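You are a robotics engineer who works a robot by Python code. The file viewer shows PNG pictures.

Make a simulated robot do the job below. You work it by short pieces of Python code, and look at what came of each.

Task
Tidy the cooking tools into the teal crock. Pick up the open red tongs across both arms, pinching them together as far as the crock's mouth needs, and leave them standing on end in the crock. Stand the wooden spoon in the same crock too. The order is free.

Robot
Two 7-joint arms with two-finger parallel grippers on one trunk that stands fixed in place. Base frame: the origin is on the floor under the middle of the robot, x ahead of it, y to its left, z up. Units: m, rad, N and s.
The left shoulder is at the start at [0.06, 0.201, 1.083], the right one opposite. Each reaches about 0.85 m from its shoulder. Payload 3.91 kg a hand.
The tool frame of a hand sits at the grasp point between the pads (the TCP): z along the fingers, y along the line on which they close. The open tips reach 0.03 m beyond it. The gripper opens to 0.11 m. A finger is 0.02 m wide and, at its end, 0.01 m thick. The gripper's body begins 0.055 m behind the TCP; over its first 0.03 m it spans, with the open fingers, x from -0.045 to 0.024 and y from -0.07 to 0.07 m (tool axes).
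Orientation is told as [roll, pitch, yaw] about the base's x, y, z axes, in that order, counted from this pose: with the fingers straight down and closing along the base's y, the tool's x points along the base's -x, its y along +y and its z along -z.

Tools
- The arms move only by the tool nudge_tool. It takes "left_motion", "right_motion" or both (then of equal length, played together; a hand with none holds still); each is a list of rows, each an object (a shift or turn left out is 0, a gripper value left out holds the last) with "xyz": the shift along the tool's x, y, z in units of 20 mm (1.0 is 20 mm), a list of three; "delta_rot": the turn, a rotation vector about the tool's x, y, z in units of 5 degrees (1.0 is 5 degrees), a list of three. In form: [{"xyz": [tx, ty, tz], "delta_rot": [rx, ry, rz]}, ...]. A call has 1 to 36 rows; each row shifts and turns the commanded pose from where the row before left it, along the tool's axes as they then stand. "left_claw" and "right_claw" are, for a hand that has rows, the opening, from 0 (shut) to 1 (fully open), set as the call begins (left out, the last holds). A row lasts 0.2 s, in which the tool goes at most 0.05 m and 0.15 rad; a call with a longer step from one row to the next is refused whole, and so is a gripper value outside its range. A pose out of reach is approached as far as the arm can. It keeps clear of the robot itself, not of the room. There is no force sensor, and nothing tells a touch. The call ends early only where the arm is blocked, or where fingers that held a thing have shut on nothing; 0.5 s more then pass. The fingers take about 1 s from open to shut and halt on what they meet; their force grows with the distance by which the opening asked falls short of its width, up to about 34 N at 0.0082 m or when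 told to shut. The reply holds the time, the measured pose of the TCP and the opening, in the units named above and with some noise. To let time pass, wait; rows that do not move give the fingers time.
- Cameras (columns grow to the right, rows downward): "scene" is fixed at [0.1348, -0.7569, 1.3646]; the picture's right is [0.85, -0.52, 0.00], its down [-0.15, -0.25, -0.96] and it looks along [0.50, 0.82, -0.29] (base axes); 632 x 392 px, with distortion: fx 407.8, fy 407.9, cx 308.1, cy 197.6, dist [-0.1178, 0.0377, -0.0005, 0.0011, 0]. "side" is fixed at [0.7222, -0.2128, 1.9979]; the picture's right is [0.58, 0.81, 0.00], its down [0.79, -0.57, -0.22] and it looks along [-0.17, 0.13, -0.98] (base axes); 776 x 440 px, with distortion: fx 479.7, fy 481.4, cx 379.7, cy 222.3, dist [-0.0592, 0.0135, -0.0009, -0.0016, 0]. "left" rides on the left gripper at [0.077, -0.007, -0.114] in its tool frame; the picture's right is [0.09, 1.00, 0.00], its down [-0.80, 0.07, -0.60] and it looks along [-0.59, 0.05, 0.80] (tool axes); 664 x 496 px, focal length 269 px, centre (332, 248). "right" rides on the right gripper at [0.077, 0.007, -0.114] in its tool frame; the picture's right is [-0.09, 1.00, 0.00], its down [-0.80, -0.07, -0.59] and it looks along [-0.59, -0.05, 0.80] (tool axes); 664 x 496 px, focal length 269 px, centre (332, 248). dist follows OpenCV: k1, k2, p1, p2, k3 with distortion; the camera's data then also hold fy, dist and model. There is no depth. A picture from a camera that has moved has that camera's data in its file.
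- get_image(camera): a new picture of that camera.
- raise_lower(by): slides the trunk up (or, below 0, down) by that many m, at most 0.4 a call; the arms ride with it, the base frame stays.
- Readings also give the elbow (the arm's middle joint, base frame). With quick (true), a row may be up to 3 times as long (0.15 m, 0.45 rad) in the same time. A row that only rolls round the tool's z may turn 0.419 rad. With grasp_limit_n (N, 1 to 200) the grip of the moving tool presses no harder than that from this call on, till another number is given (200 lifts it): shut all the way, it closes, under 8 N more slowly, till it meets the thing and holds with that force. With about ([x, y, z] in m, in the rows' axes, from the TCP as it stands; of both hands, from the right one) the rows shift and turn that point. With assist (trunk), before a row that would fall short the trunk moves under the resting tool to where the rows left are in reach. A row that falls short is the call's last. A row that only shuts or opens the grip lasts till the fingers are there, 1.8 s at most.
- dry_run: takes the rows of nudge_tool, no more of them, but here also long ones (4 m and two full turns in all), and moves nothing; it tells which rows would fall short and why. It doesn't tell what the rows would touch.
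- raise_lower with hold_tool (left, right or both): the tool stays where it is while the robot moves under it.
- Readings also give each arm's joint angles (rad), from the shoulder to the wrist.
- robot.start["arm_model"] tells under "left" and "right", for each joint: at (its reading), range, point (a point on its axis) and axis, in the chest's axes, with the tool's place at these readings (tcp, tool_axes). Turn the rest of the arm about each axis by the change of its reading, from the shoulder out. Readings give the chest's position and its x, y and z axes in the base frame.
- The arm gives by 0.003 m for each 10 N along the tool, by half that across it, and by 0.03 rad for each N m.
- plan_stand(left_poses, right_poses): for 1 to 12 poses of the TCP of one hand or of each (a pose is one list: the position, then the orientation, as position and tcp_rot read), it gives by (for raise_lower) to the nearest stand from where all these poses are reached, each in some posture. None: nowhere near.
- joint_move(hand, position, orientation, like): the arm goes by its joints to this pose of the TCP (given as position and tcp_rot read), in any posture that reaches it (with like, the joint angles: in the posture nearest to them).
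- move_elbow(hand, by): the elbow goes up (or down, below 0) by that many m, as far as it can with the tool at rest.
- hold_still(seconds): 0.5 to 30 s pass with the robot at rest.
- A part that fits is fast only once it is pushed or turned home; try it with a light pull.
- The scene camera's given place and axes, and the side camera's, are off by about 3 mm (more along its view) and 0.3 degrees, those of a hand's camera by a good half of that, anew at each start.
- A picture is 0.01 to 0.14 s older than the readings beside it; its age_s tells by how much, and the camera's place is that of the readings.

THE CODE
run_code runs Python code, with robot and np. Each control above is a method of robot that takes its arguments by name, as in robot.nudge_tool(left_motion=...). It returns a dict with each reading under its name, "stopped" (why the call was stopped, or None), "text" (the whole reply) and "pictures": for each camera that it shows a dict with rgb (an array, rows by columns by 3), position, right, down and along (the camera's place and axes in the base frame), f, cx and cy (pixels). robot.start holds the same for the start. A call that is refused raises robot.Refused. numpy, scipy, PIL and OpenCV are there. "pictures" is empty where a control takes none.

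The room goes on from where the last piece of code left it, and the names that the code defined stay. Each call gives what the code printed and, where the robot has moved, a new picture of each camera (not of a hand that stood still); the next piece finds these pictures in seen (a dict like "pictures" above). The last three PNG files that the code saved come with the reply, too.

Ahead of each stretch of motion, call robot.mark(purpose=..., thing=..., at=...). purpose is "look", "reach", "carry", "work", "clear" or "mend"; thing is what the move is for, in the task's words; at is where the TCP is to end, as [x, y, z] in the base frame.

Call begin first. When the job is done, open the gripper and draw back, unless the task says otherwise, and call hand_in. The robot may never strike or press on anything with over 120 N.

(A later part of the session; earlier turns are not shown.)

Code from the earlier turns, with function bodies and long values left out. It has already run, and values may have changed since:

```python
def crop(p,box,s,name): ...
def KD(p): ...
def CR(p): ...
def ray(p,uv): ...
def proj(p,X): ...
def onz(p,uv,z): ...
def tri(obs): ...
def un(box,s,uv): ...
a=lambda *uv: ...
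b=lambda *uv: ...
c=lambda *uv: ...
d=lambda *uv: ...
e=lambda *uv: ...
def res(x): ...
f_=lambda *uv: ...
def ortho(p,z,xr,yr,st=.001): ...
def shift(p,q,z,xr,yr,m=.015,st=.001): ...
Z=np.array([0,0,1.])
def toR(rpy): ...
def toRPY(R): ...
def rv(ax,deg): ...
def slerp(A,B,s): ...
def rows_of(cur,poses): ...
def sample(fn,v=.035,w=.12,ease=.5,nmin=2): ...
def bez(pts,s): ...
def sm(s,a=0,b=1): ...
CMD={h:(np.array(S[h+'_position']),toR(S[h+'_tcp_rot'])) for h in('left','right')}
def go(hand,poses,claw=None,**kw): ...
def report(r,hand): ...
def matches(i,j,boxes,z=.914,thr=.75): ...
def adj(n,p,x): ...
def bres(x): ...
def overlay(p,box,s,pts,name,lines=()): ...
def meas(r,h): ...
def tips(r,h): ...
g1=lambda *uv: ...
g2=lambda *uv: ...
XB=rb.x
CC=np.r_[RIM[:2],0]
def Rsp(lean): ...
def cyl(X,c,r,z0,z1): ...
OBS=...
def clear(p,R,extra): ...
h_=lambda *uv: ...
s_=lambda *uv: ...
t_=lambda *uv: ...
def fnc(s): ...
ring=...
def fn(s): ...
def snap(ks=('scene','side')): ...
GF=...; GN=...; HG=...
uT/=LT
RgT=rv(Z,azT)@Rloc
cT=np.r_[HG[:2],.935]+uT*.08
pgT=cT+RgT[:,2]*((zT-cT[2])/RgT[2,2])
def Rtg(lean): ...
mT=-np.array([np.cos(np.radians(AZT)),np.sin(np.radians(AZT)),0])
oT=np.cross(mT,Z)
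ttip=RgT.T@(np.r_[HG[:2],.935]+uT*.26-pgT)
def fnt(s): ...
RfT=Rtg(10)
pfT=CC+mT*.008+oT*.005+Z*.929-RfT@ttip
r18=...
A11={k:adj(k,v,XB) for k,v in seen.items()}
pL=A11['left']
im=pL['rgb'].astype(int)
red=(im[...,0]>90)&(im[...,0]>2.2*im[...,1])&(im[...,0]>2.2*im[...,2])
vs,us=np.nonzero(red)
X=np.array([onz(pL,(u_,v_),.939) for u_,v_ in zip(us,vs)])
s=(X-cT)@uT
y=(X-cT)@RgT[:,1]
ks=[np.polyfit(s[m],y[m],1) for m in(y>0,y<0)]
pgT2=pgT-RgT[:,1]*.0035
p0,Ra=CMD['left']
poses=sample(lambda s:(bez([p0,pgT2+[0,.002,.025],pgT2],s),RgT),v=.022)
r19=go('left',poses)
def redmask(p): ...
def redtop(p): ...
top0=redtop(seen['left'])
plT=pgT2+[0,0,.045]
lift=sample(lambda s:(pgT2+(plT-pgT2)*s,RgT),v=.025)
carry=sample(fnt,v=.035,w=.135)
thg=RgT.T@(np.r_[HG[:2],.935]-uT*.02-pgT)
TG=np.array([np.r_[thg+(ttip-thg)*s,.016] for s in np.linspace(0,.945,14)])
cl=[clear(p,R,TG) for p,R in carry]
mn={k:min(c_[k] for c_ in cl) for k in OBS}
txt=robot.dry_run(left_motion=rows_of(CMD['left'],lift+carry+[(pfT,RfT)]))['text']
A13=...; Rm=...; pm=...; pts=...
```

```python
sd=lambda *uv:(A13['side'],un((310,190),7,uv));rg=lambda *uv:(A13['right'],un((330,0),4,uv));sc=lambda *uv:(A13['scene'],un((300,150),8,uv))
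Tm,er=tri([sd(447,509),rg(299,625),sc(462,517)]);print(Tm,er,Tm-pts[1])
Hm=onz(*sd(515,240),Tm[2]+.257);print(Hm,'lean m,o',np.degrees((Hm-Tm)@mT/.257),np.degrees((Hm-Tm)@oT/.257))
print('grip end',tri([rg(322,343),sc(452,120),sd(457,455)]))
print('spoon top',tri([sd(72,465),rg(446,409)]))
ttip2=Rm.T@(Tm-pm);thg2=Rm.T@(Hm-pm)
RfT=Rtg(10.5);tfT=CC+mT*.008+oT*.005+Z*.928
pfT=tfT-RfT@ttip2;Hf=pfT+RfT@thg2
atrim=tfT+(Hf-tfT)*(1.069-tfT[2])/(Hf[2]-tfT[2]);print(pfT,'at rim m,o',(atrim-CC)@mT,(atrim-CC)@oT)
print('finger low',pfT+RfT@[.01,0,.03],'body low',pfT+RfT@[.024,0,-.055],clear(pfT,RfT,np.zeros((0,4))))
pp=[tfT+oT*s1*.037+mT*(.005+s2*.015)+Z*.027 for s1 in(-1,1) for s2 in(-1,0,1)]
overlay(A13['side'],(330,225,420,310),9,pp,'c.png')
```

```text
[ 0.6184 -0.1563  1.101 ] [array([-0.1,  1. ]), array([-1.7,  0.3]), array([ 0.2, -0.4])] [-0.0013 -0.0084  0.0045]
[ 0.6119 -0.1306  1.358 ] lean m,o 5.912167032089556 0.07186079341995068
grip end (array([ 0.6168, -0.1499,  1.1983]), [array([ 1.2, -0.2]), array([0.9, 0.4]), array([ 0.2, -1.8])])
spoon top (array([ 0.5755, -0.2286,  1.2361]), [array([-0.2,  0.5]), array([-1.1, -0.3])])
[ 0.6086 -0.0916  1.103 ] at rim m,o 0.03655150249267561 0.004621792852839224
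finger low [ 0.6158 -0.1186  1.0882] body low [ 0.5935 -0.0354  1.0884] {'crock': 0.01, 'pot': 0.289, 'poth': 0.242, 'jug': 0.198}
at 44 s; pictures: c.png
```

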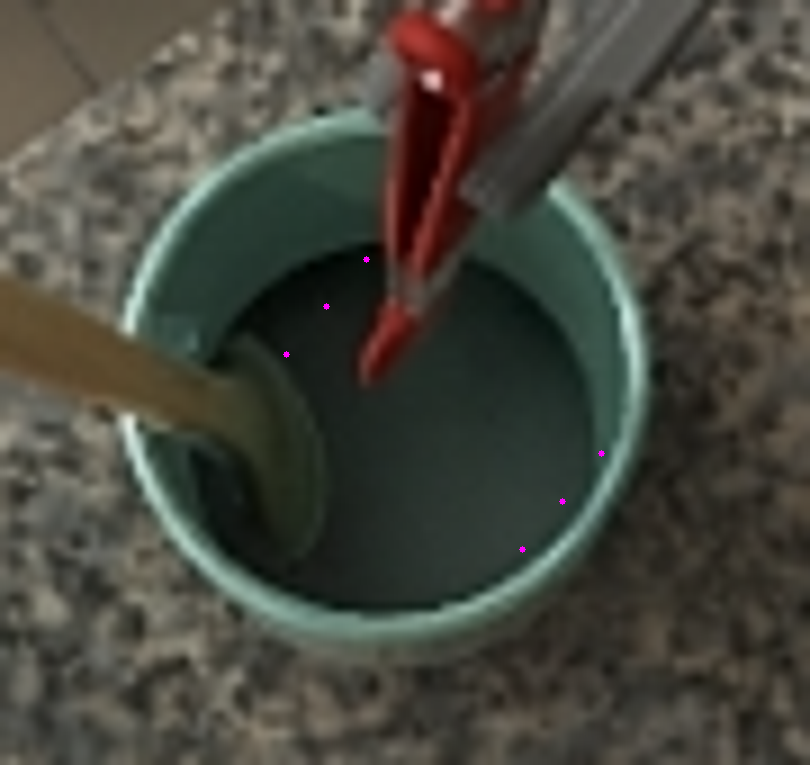

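```python
RfT=Rtg(10.2);tfT=CC+mT*.0065+oT*.003+Z*.9275
p0,Ra=CMD['left'];t0=p0+Ra@ttip2
def fn(s):
    R=slerp(Ra,RfT,s);return t0+(tfT-t0)*s-R@ttip2,R
poses=[fn(s) for s in(.06,.19,.36,.53,.70,.84,.93,.975,1)]
r23=go('left',poses)
A14=snap(('scene','side','right'))
pm,Rm=meas(r23,'left');pts=[pm+Rm@thg2,pm+Rm@ttip2];print(pts)
overlay(A14['side'],(310,190,450,320),7,pts,'c.png',[ring(.0576,1.0686)])
overlay(A14['right'],(320,60,490,260),5,pts,'b.png',[ring(.0576,1.0686)])
```

```text
left stopped None pos [ 0.6055 -0.0931  1.1032] err [-0.0018  0.0013  0.0004] rot err [0.0023 0.0057 0.0004] w 0.0127
 q [0.318, 1.15, 1.025, 1.365, 0.188, 0.429, -1.494] elbow [0.3518, 0.3387, 1.1766] chest [0.0025, -0.0006, 1.0824] t 46.2
[array([ 0.6042, -0.1026,  1.1813]), array([ 0.6164, -0.1501,  0.9277])]
at 46 s; pictures: scene, left, side, c.png, b.png
```

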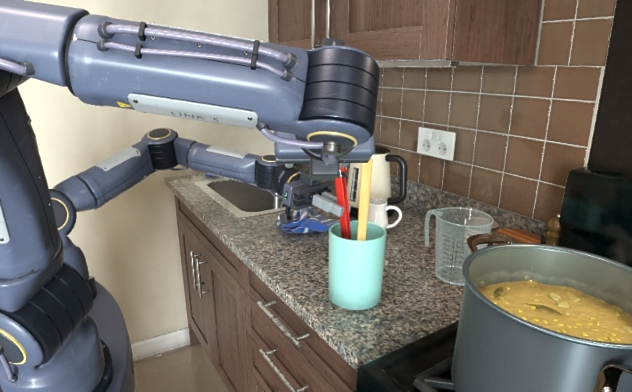

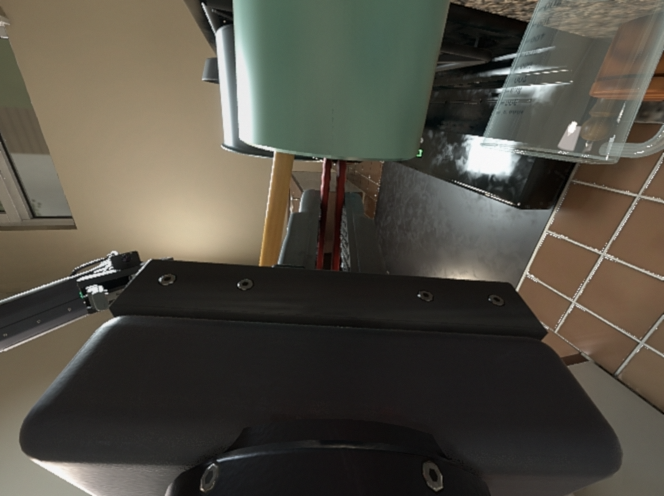

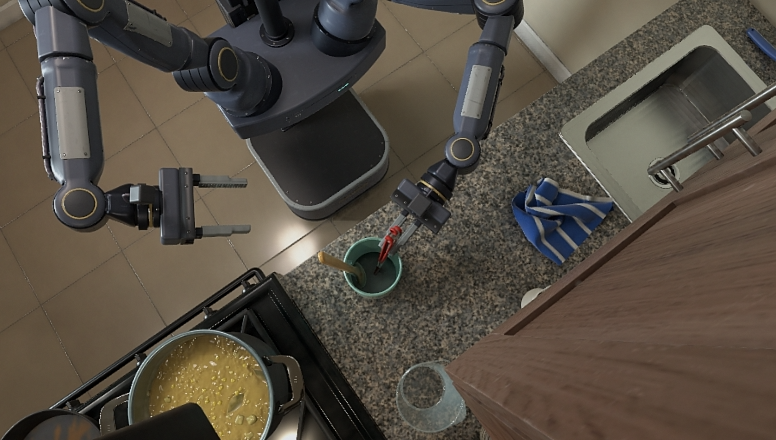

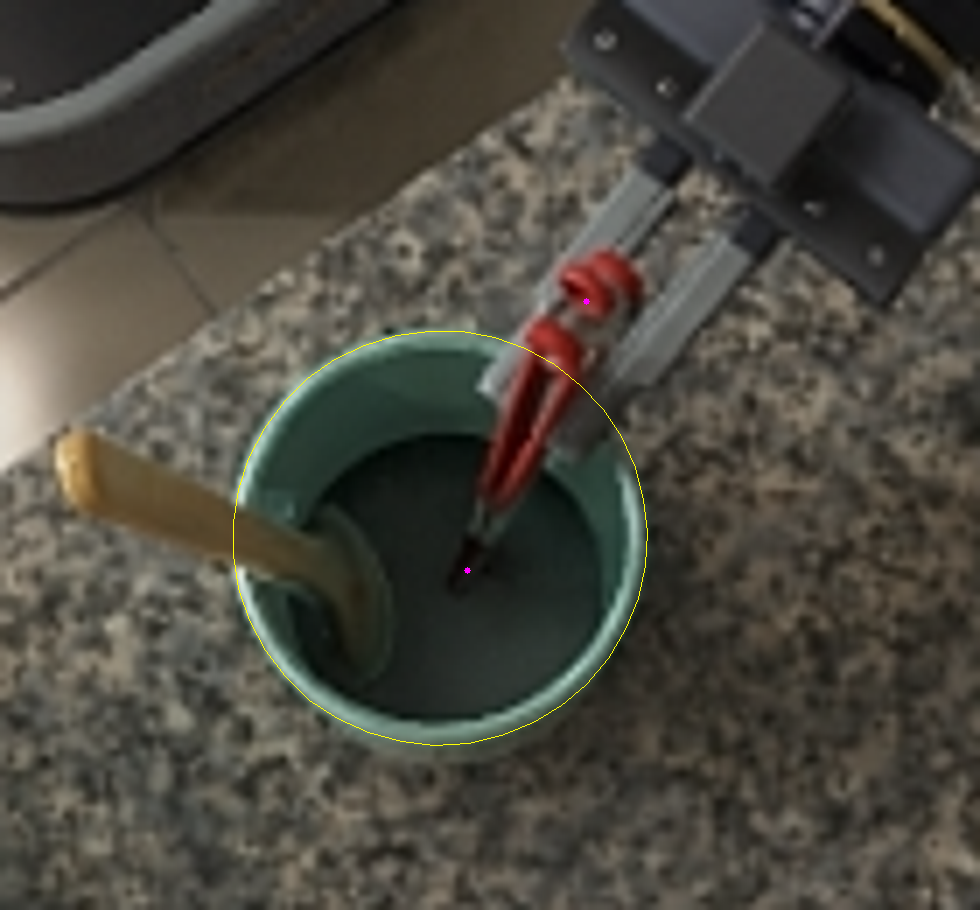

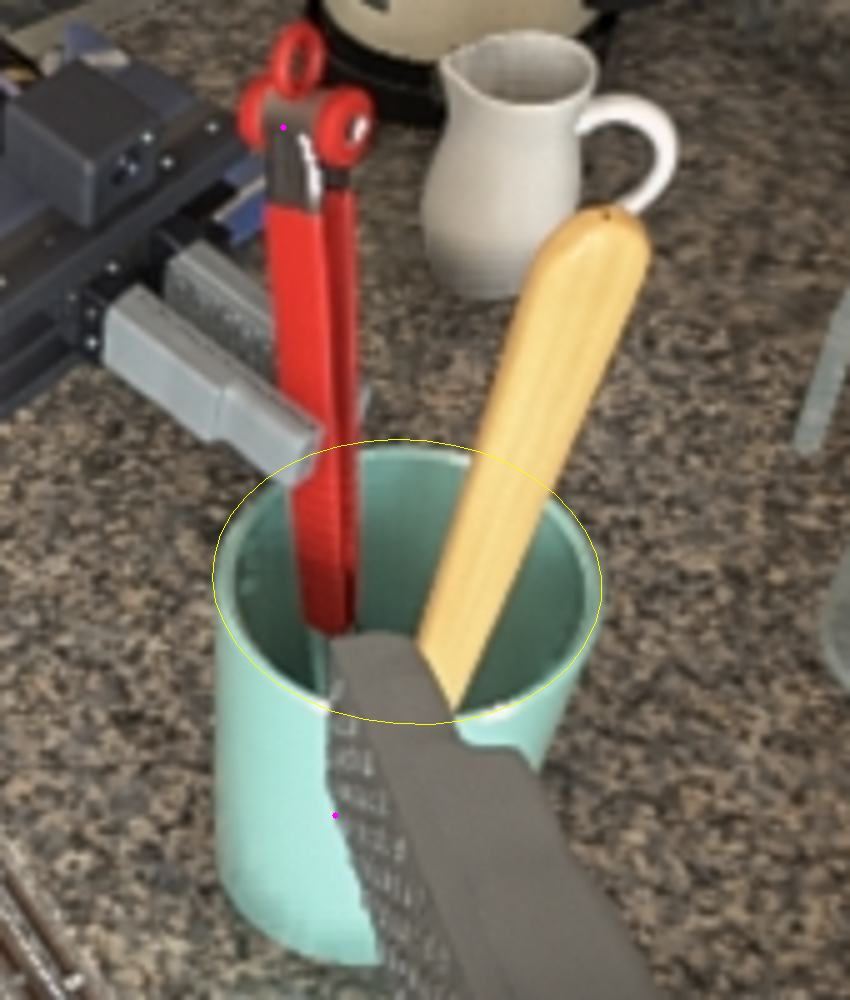

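```python
parkL=np.array([.47,.06,1.22])
robot.mark(purpose='clear',thing='red tongs',at=parkL.tolist())
r24=go('left',[CMD['left']],claw=.7)
A15=snap(('side','right'))
overlay(A15['side'],(310,190,450,320),7,[],'c.png',[ring(.0576,1.0686)])
overlay(A15['right'],(320,60,490,260),5,[],'b.png')
```

```text
left stopped None pos [ 0.6054 -0.0928  1.1031] err [-0.0019  0.0016  0.0003] rot err [-0.0029  0.002   0.0002] w 0.0766
 q [0.321, 1.155, 1.031, 1.365, 0.187, 0.429, -1.501] elbow [0.3542, 0.3368, 1.1744] chest [0.0024, -0.0006, 1.0824] t 47.3
at 47 s; pictures: scene, left, side, c.png, b.png
```

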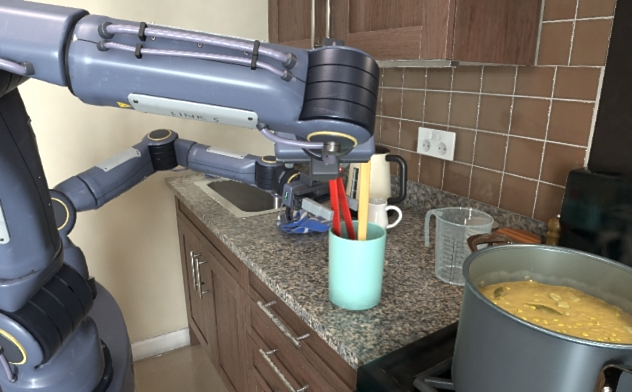

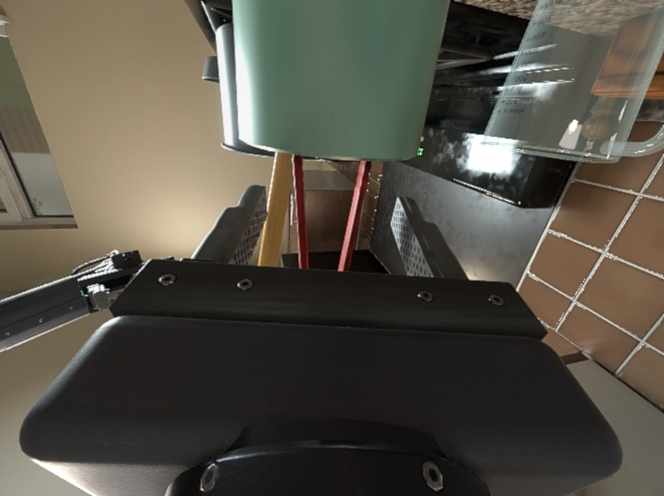

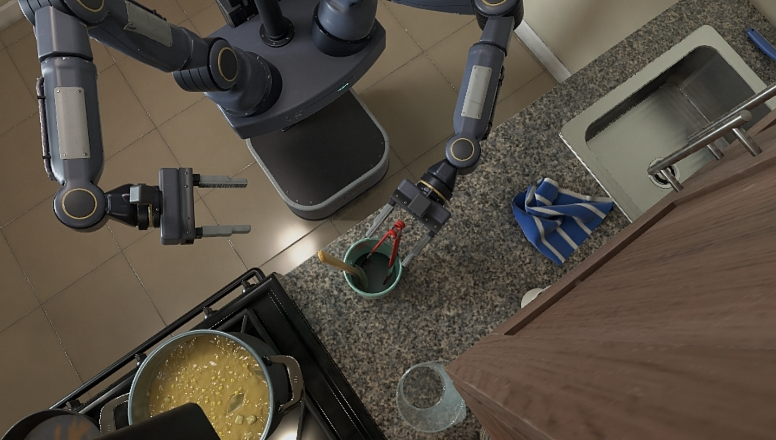

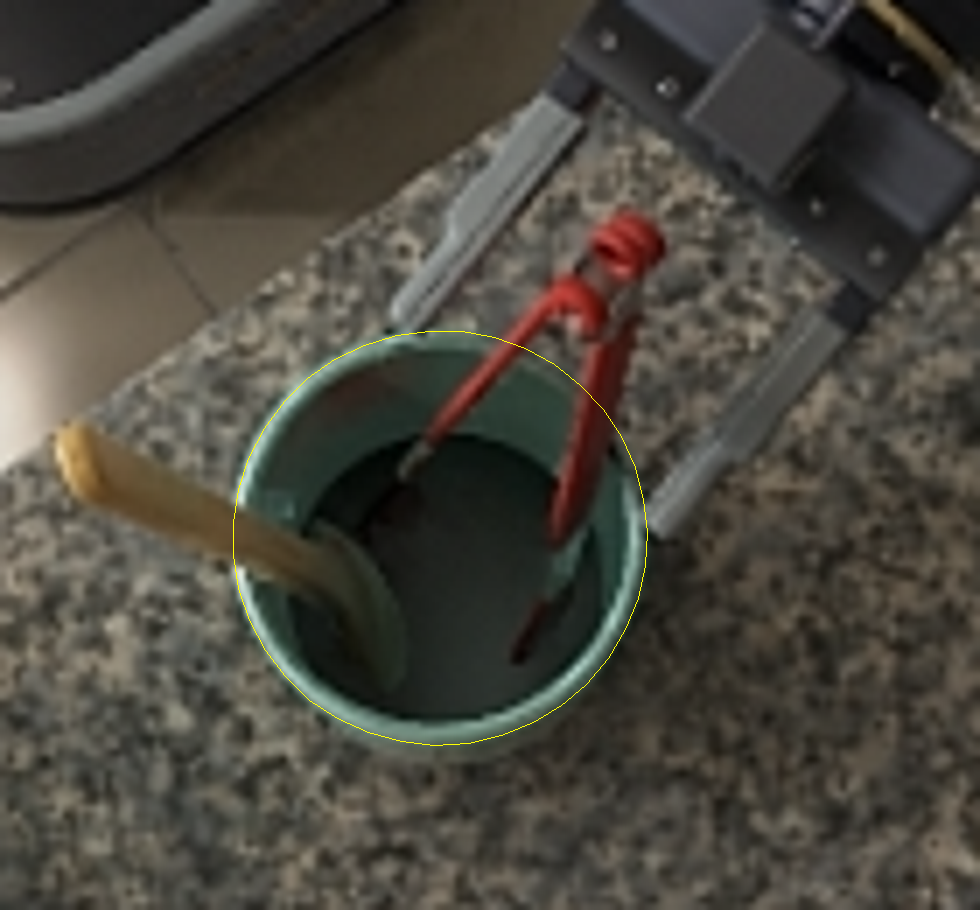

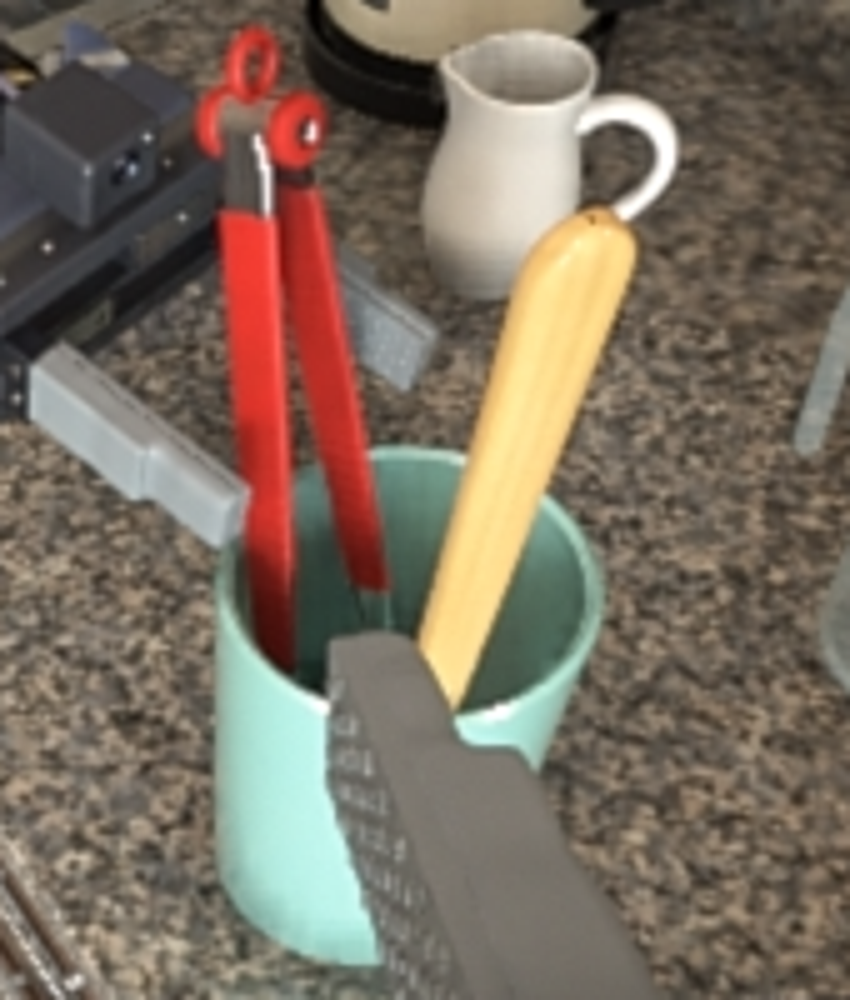

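```python
p0,Ra=CMD['left'];parkL=np.array([.51,.09,1.20])
poses=sample(lambda s:(bez([p0,p0-Ra[:,2]*.15,parkL],s),Ra),v=.035)
txt=robot.dry_run(left_motion=rows_of(CMD['left'],poses))['text'];print(len(poses),txt)
if txt.startswith('every'):
    robot.mark(purpose='clear',thing='red tongs',at=parkL.tolist())
    r25=go('left',poses)
    A16=snap(('side','right'))
    overlay(A16['side'],(310,190,450,320),7,[],'c.png',[ring(.0576,1.0686)])
    overlay(A16['right'],(320,60,490,260),5,[],'b.png')
```

```text
9 every row is in reach
left stopped None pos [0.5082 0.0923 1.1999] err [-0.0018  0.0023 -0.0001] rot err [-0.002   0.0026  0.0013] w 0.0766
 q [0.937, 0.744, 1.337, 1.691, 0.337, 0.723, -1.466] elbow [0.1953, 0.4622, 1.254] chest [0.0004, 0.0004, 1.0821] t 49.7
at 50 s; pictures: scene, left, side, c.png, b.png
```

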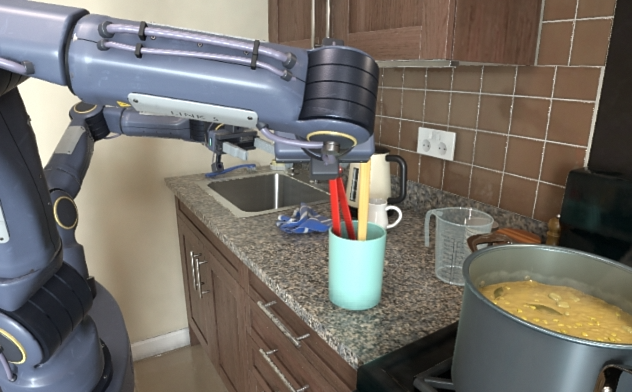

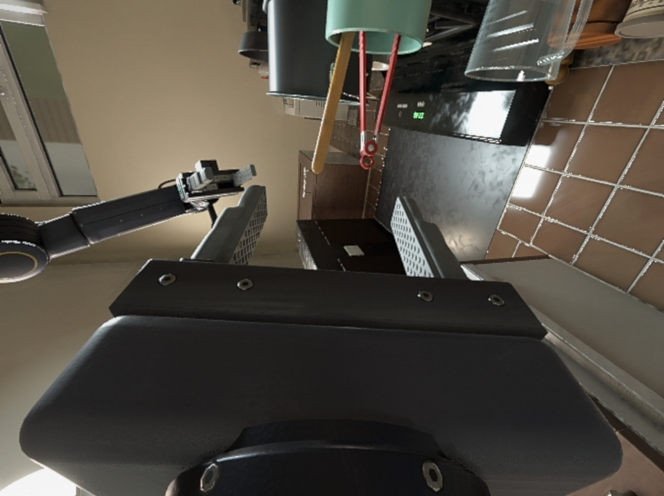

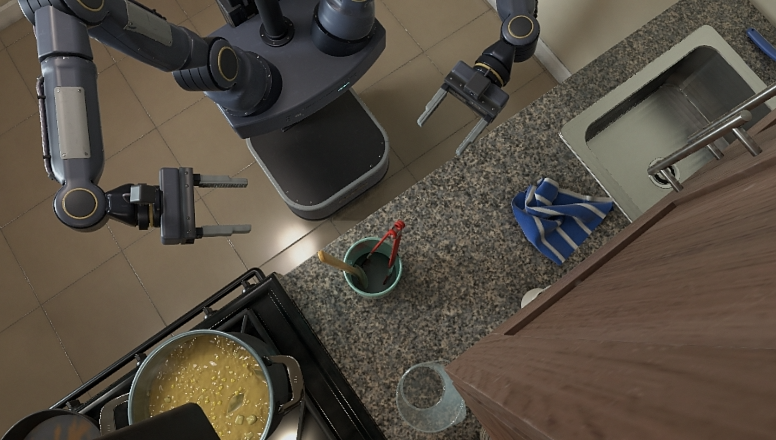

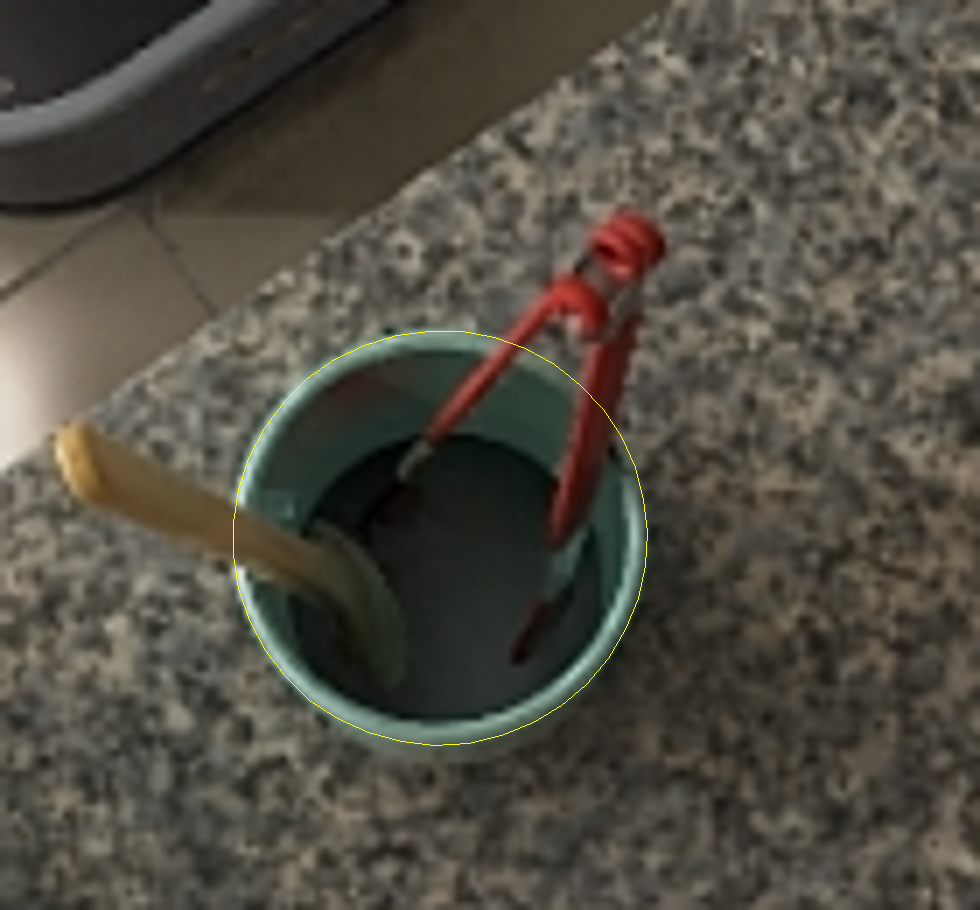

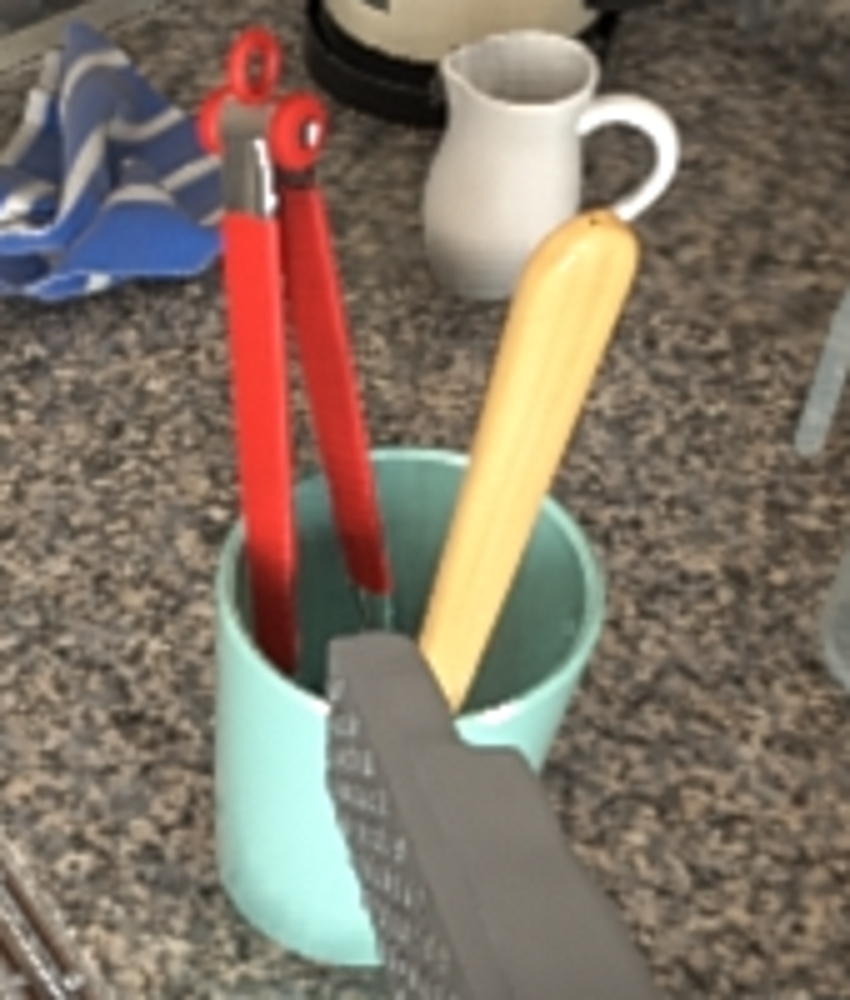

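Request:
hand_in()

```text
Handed in.
```

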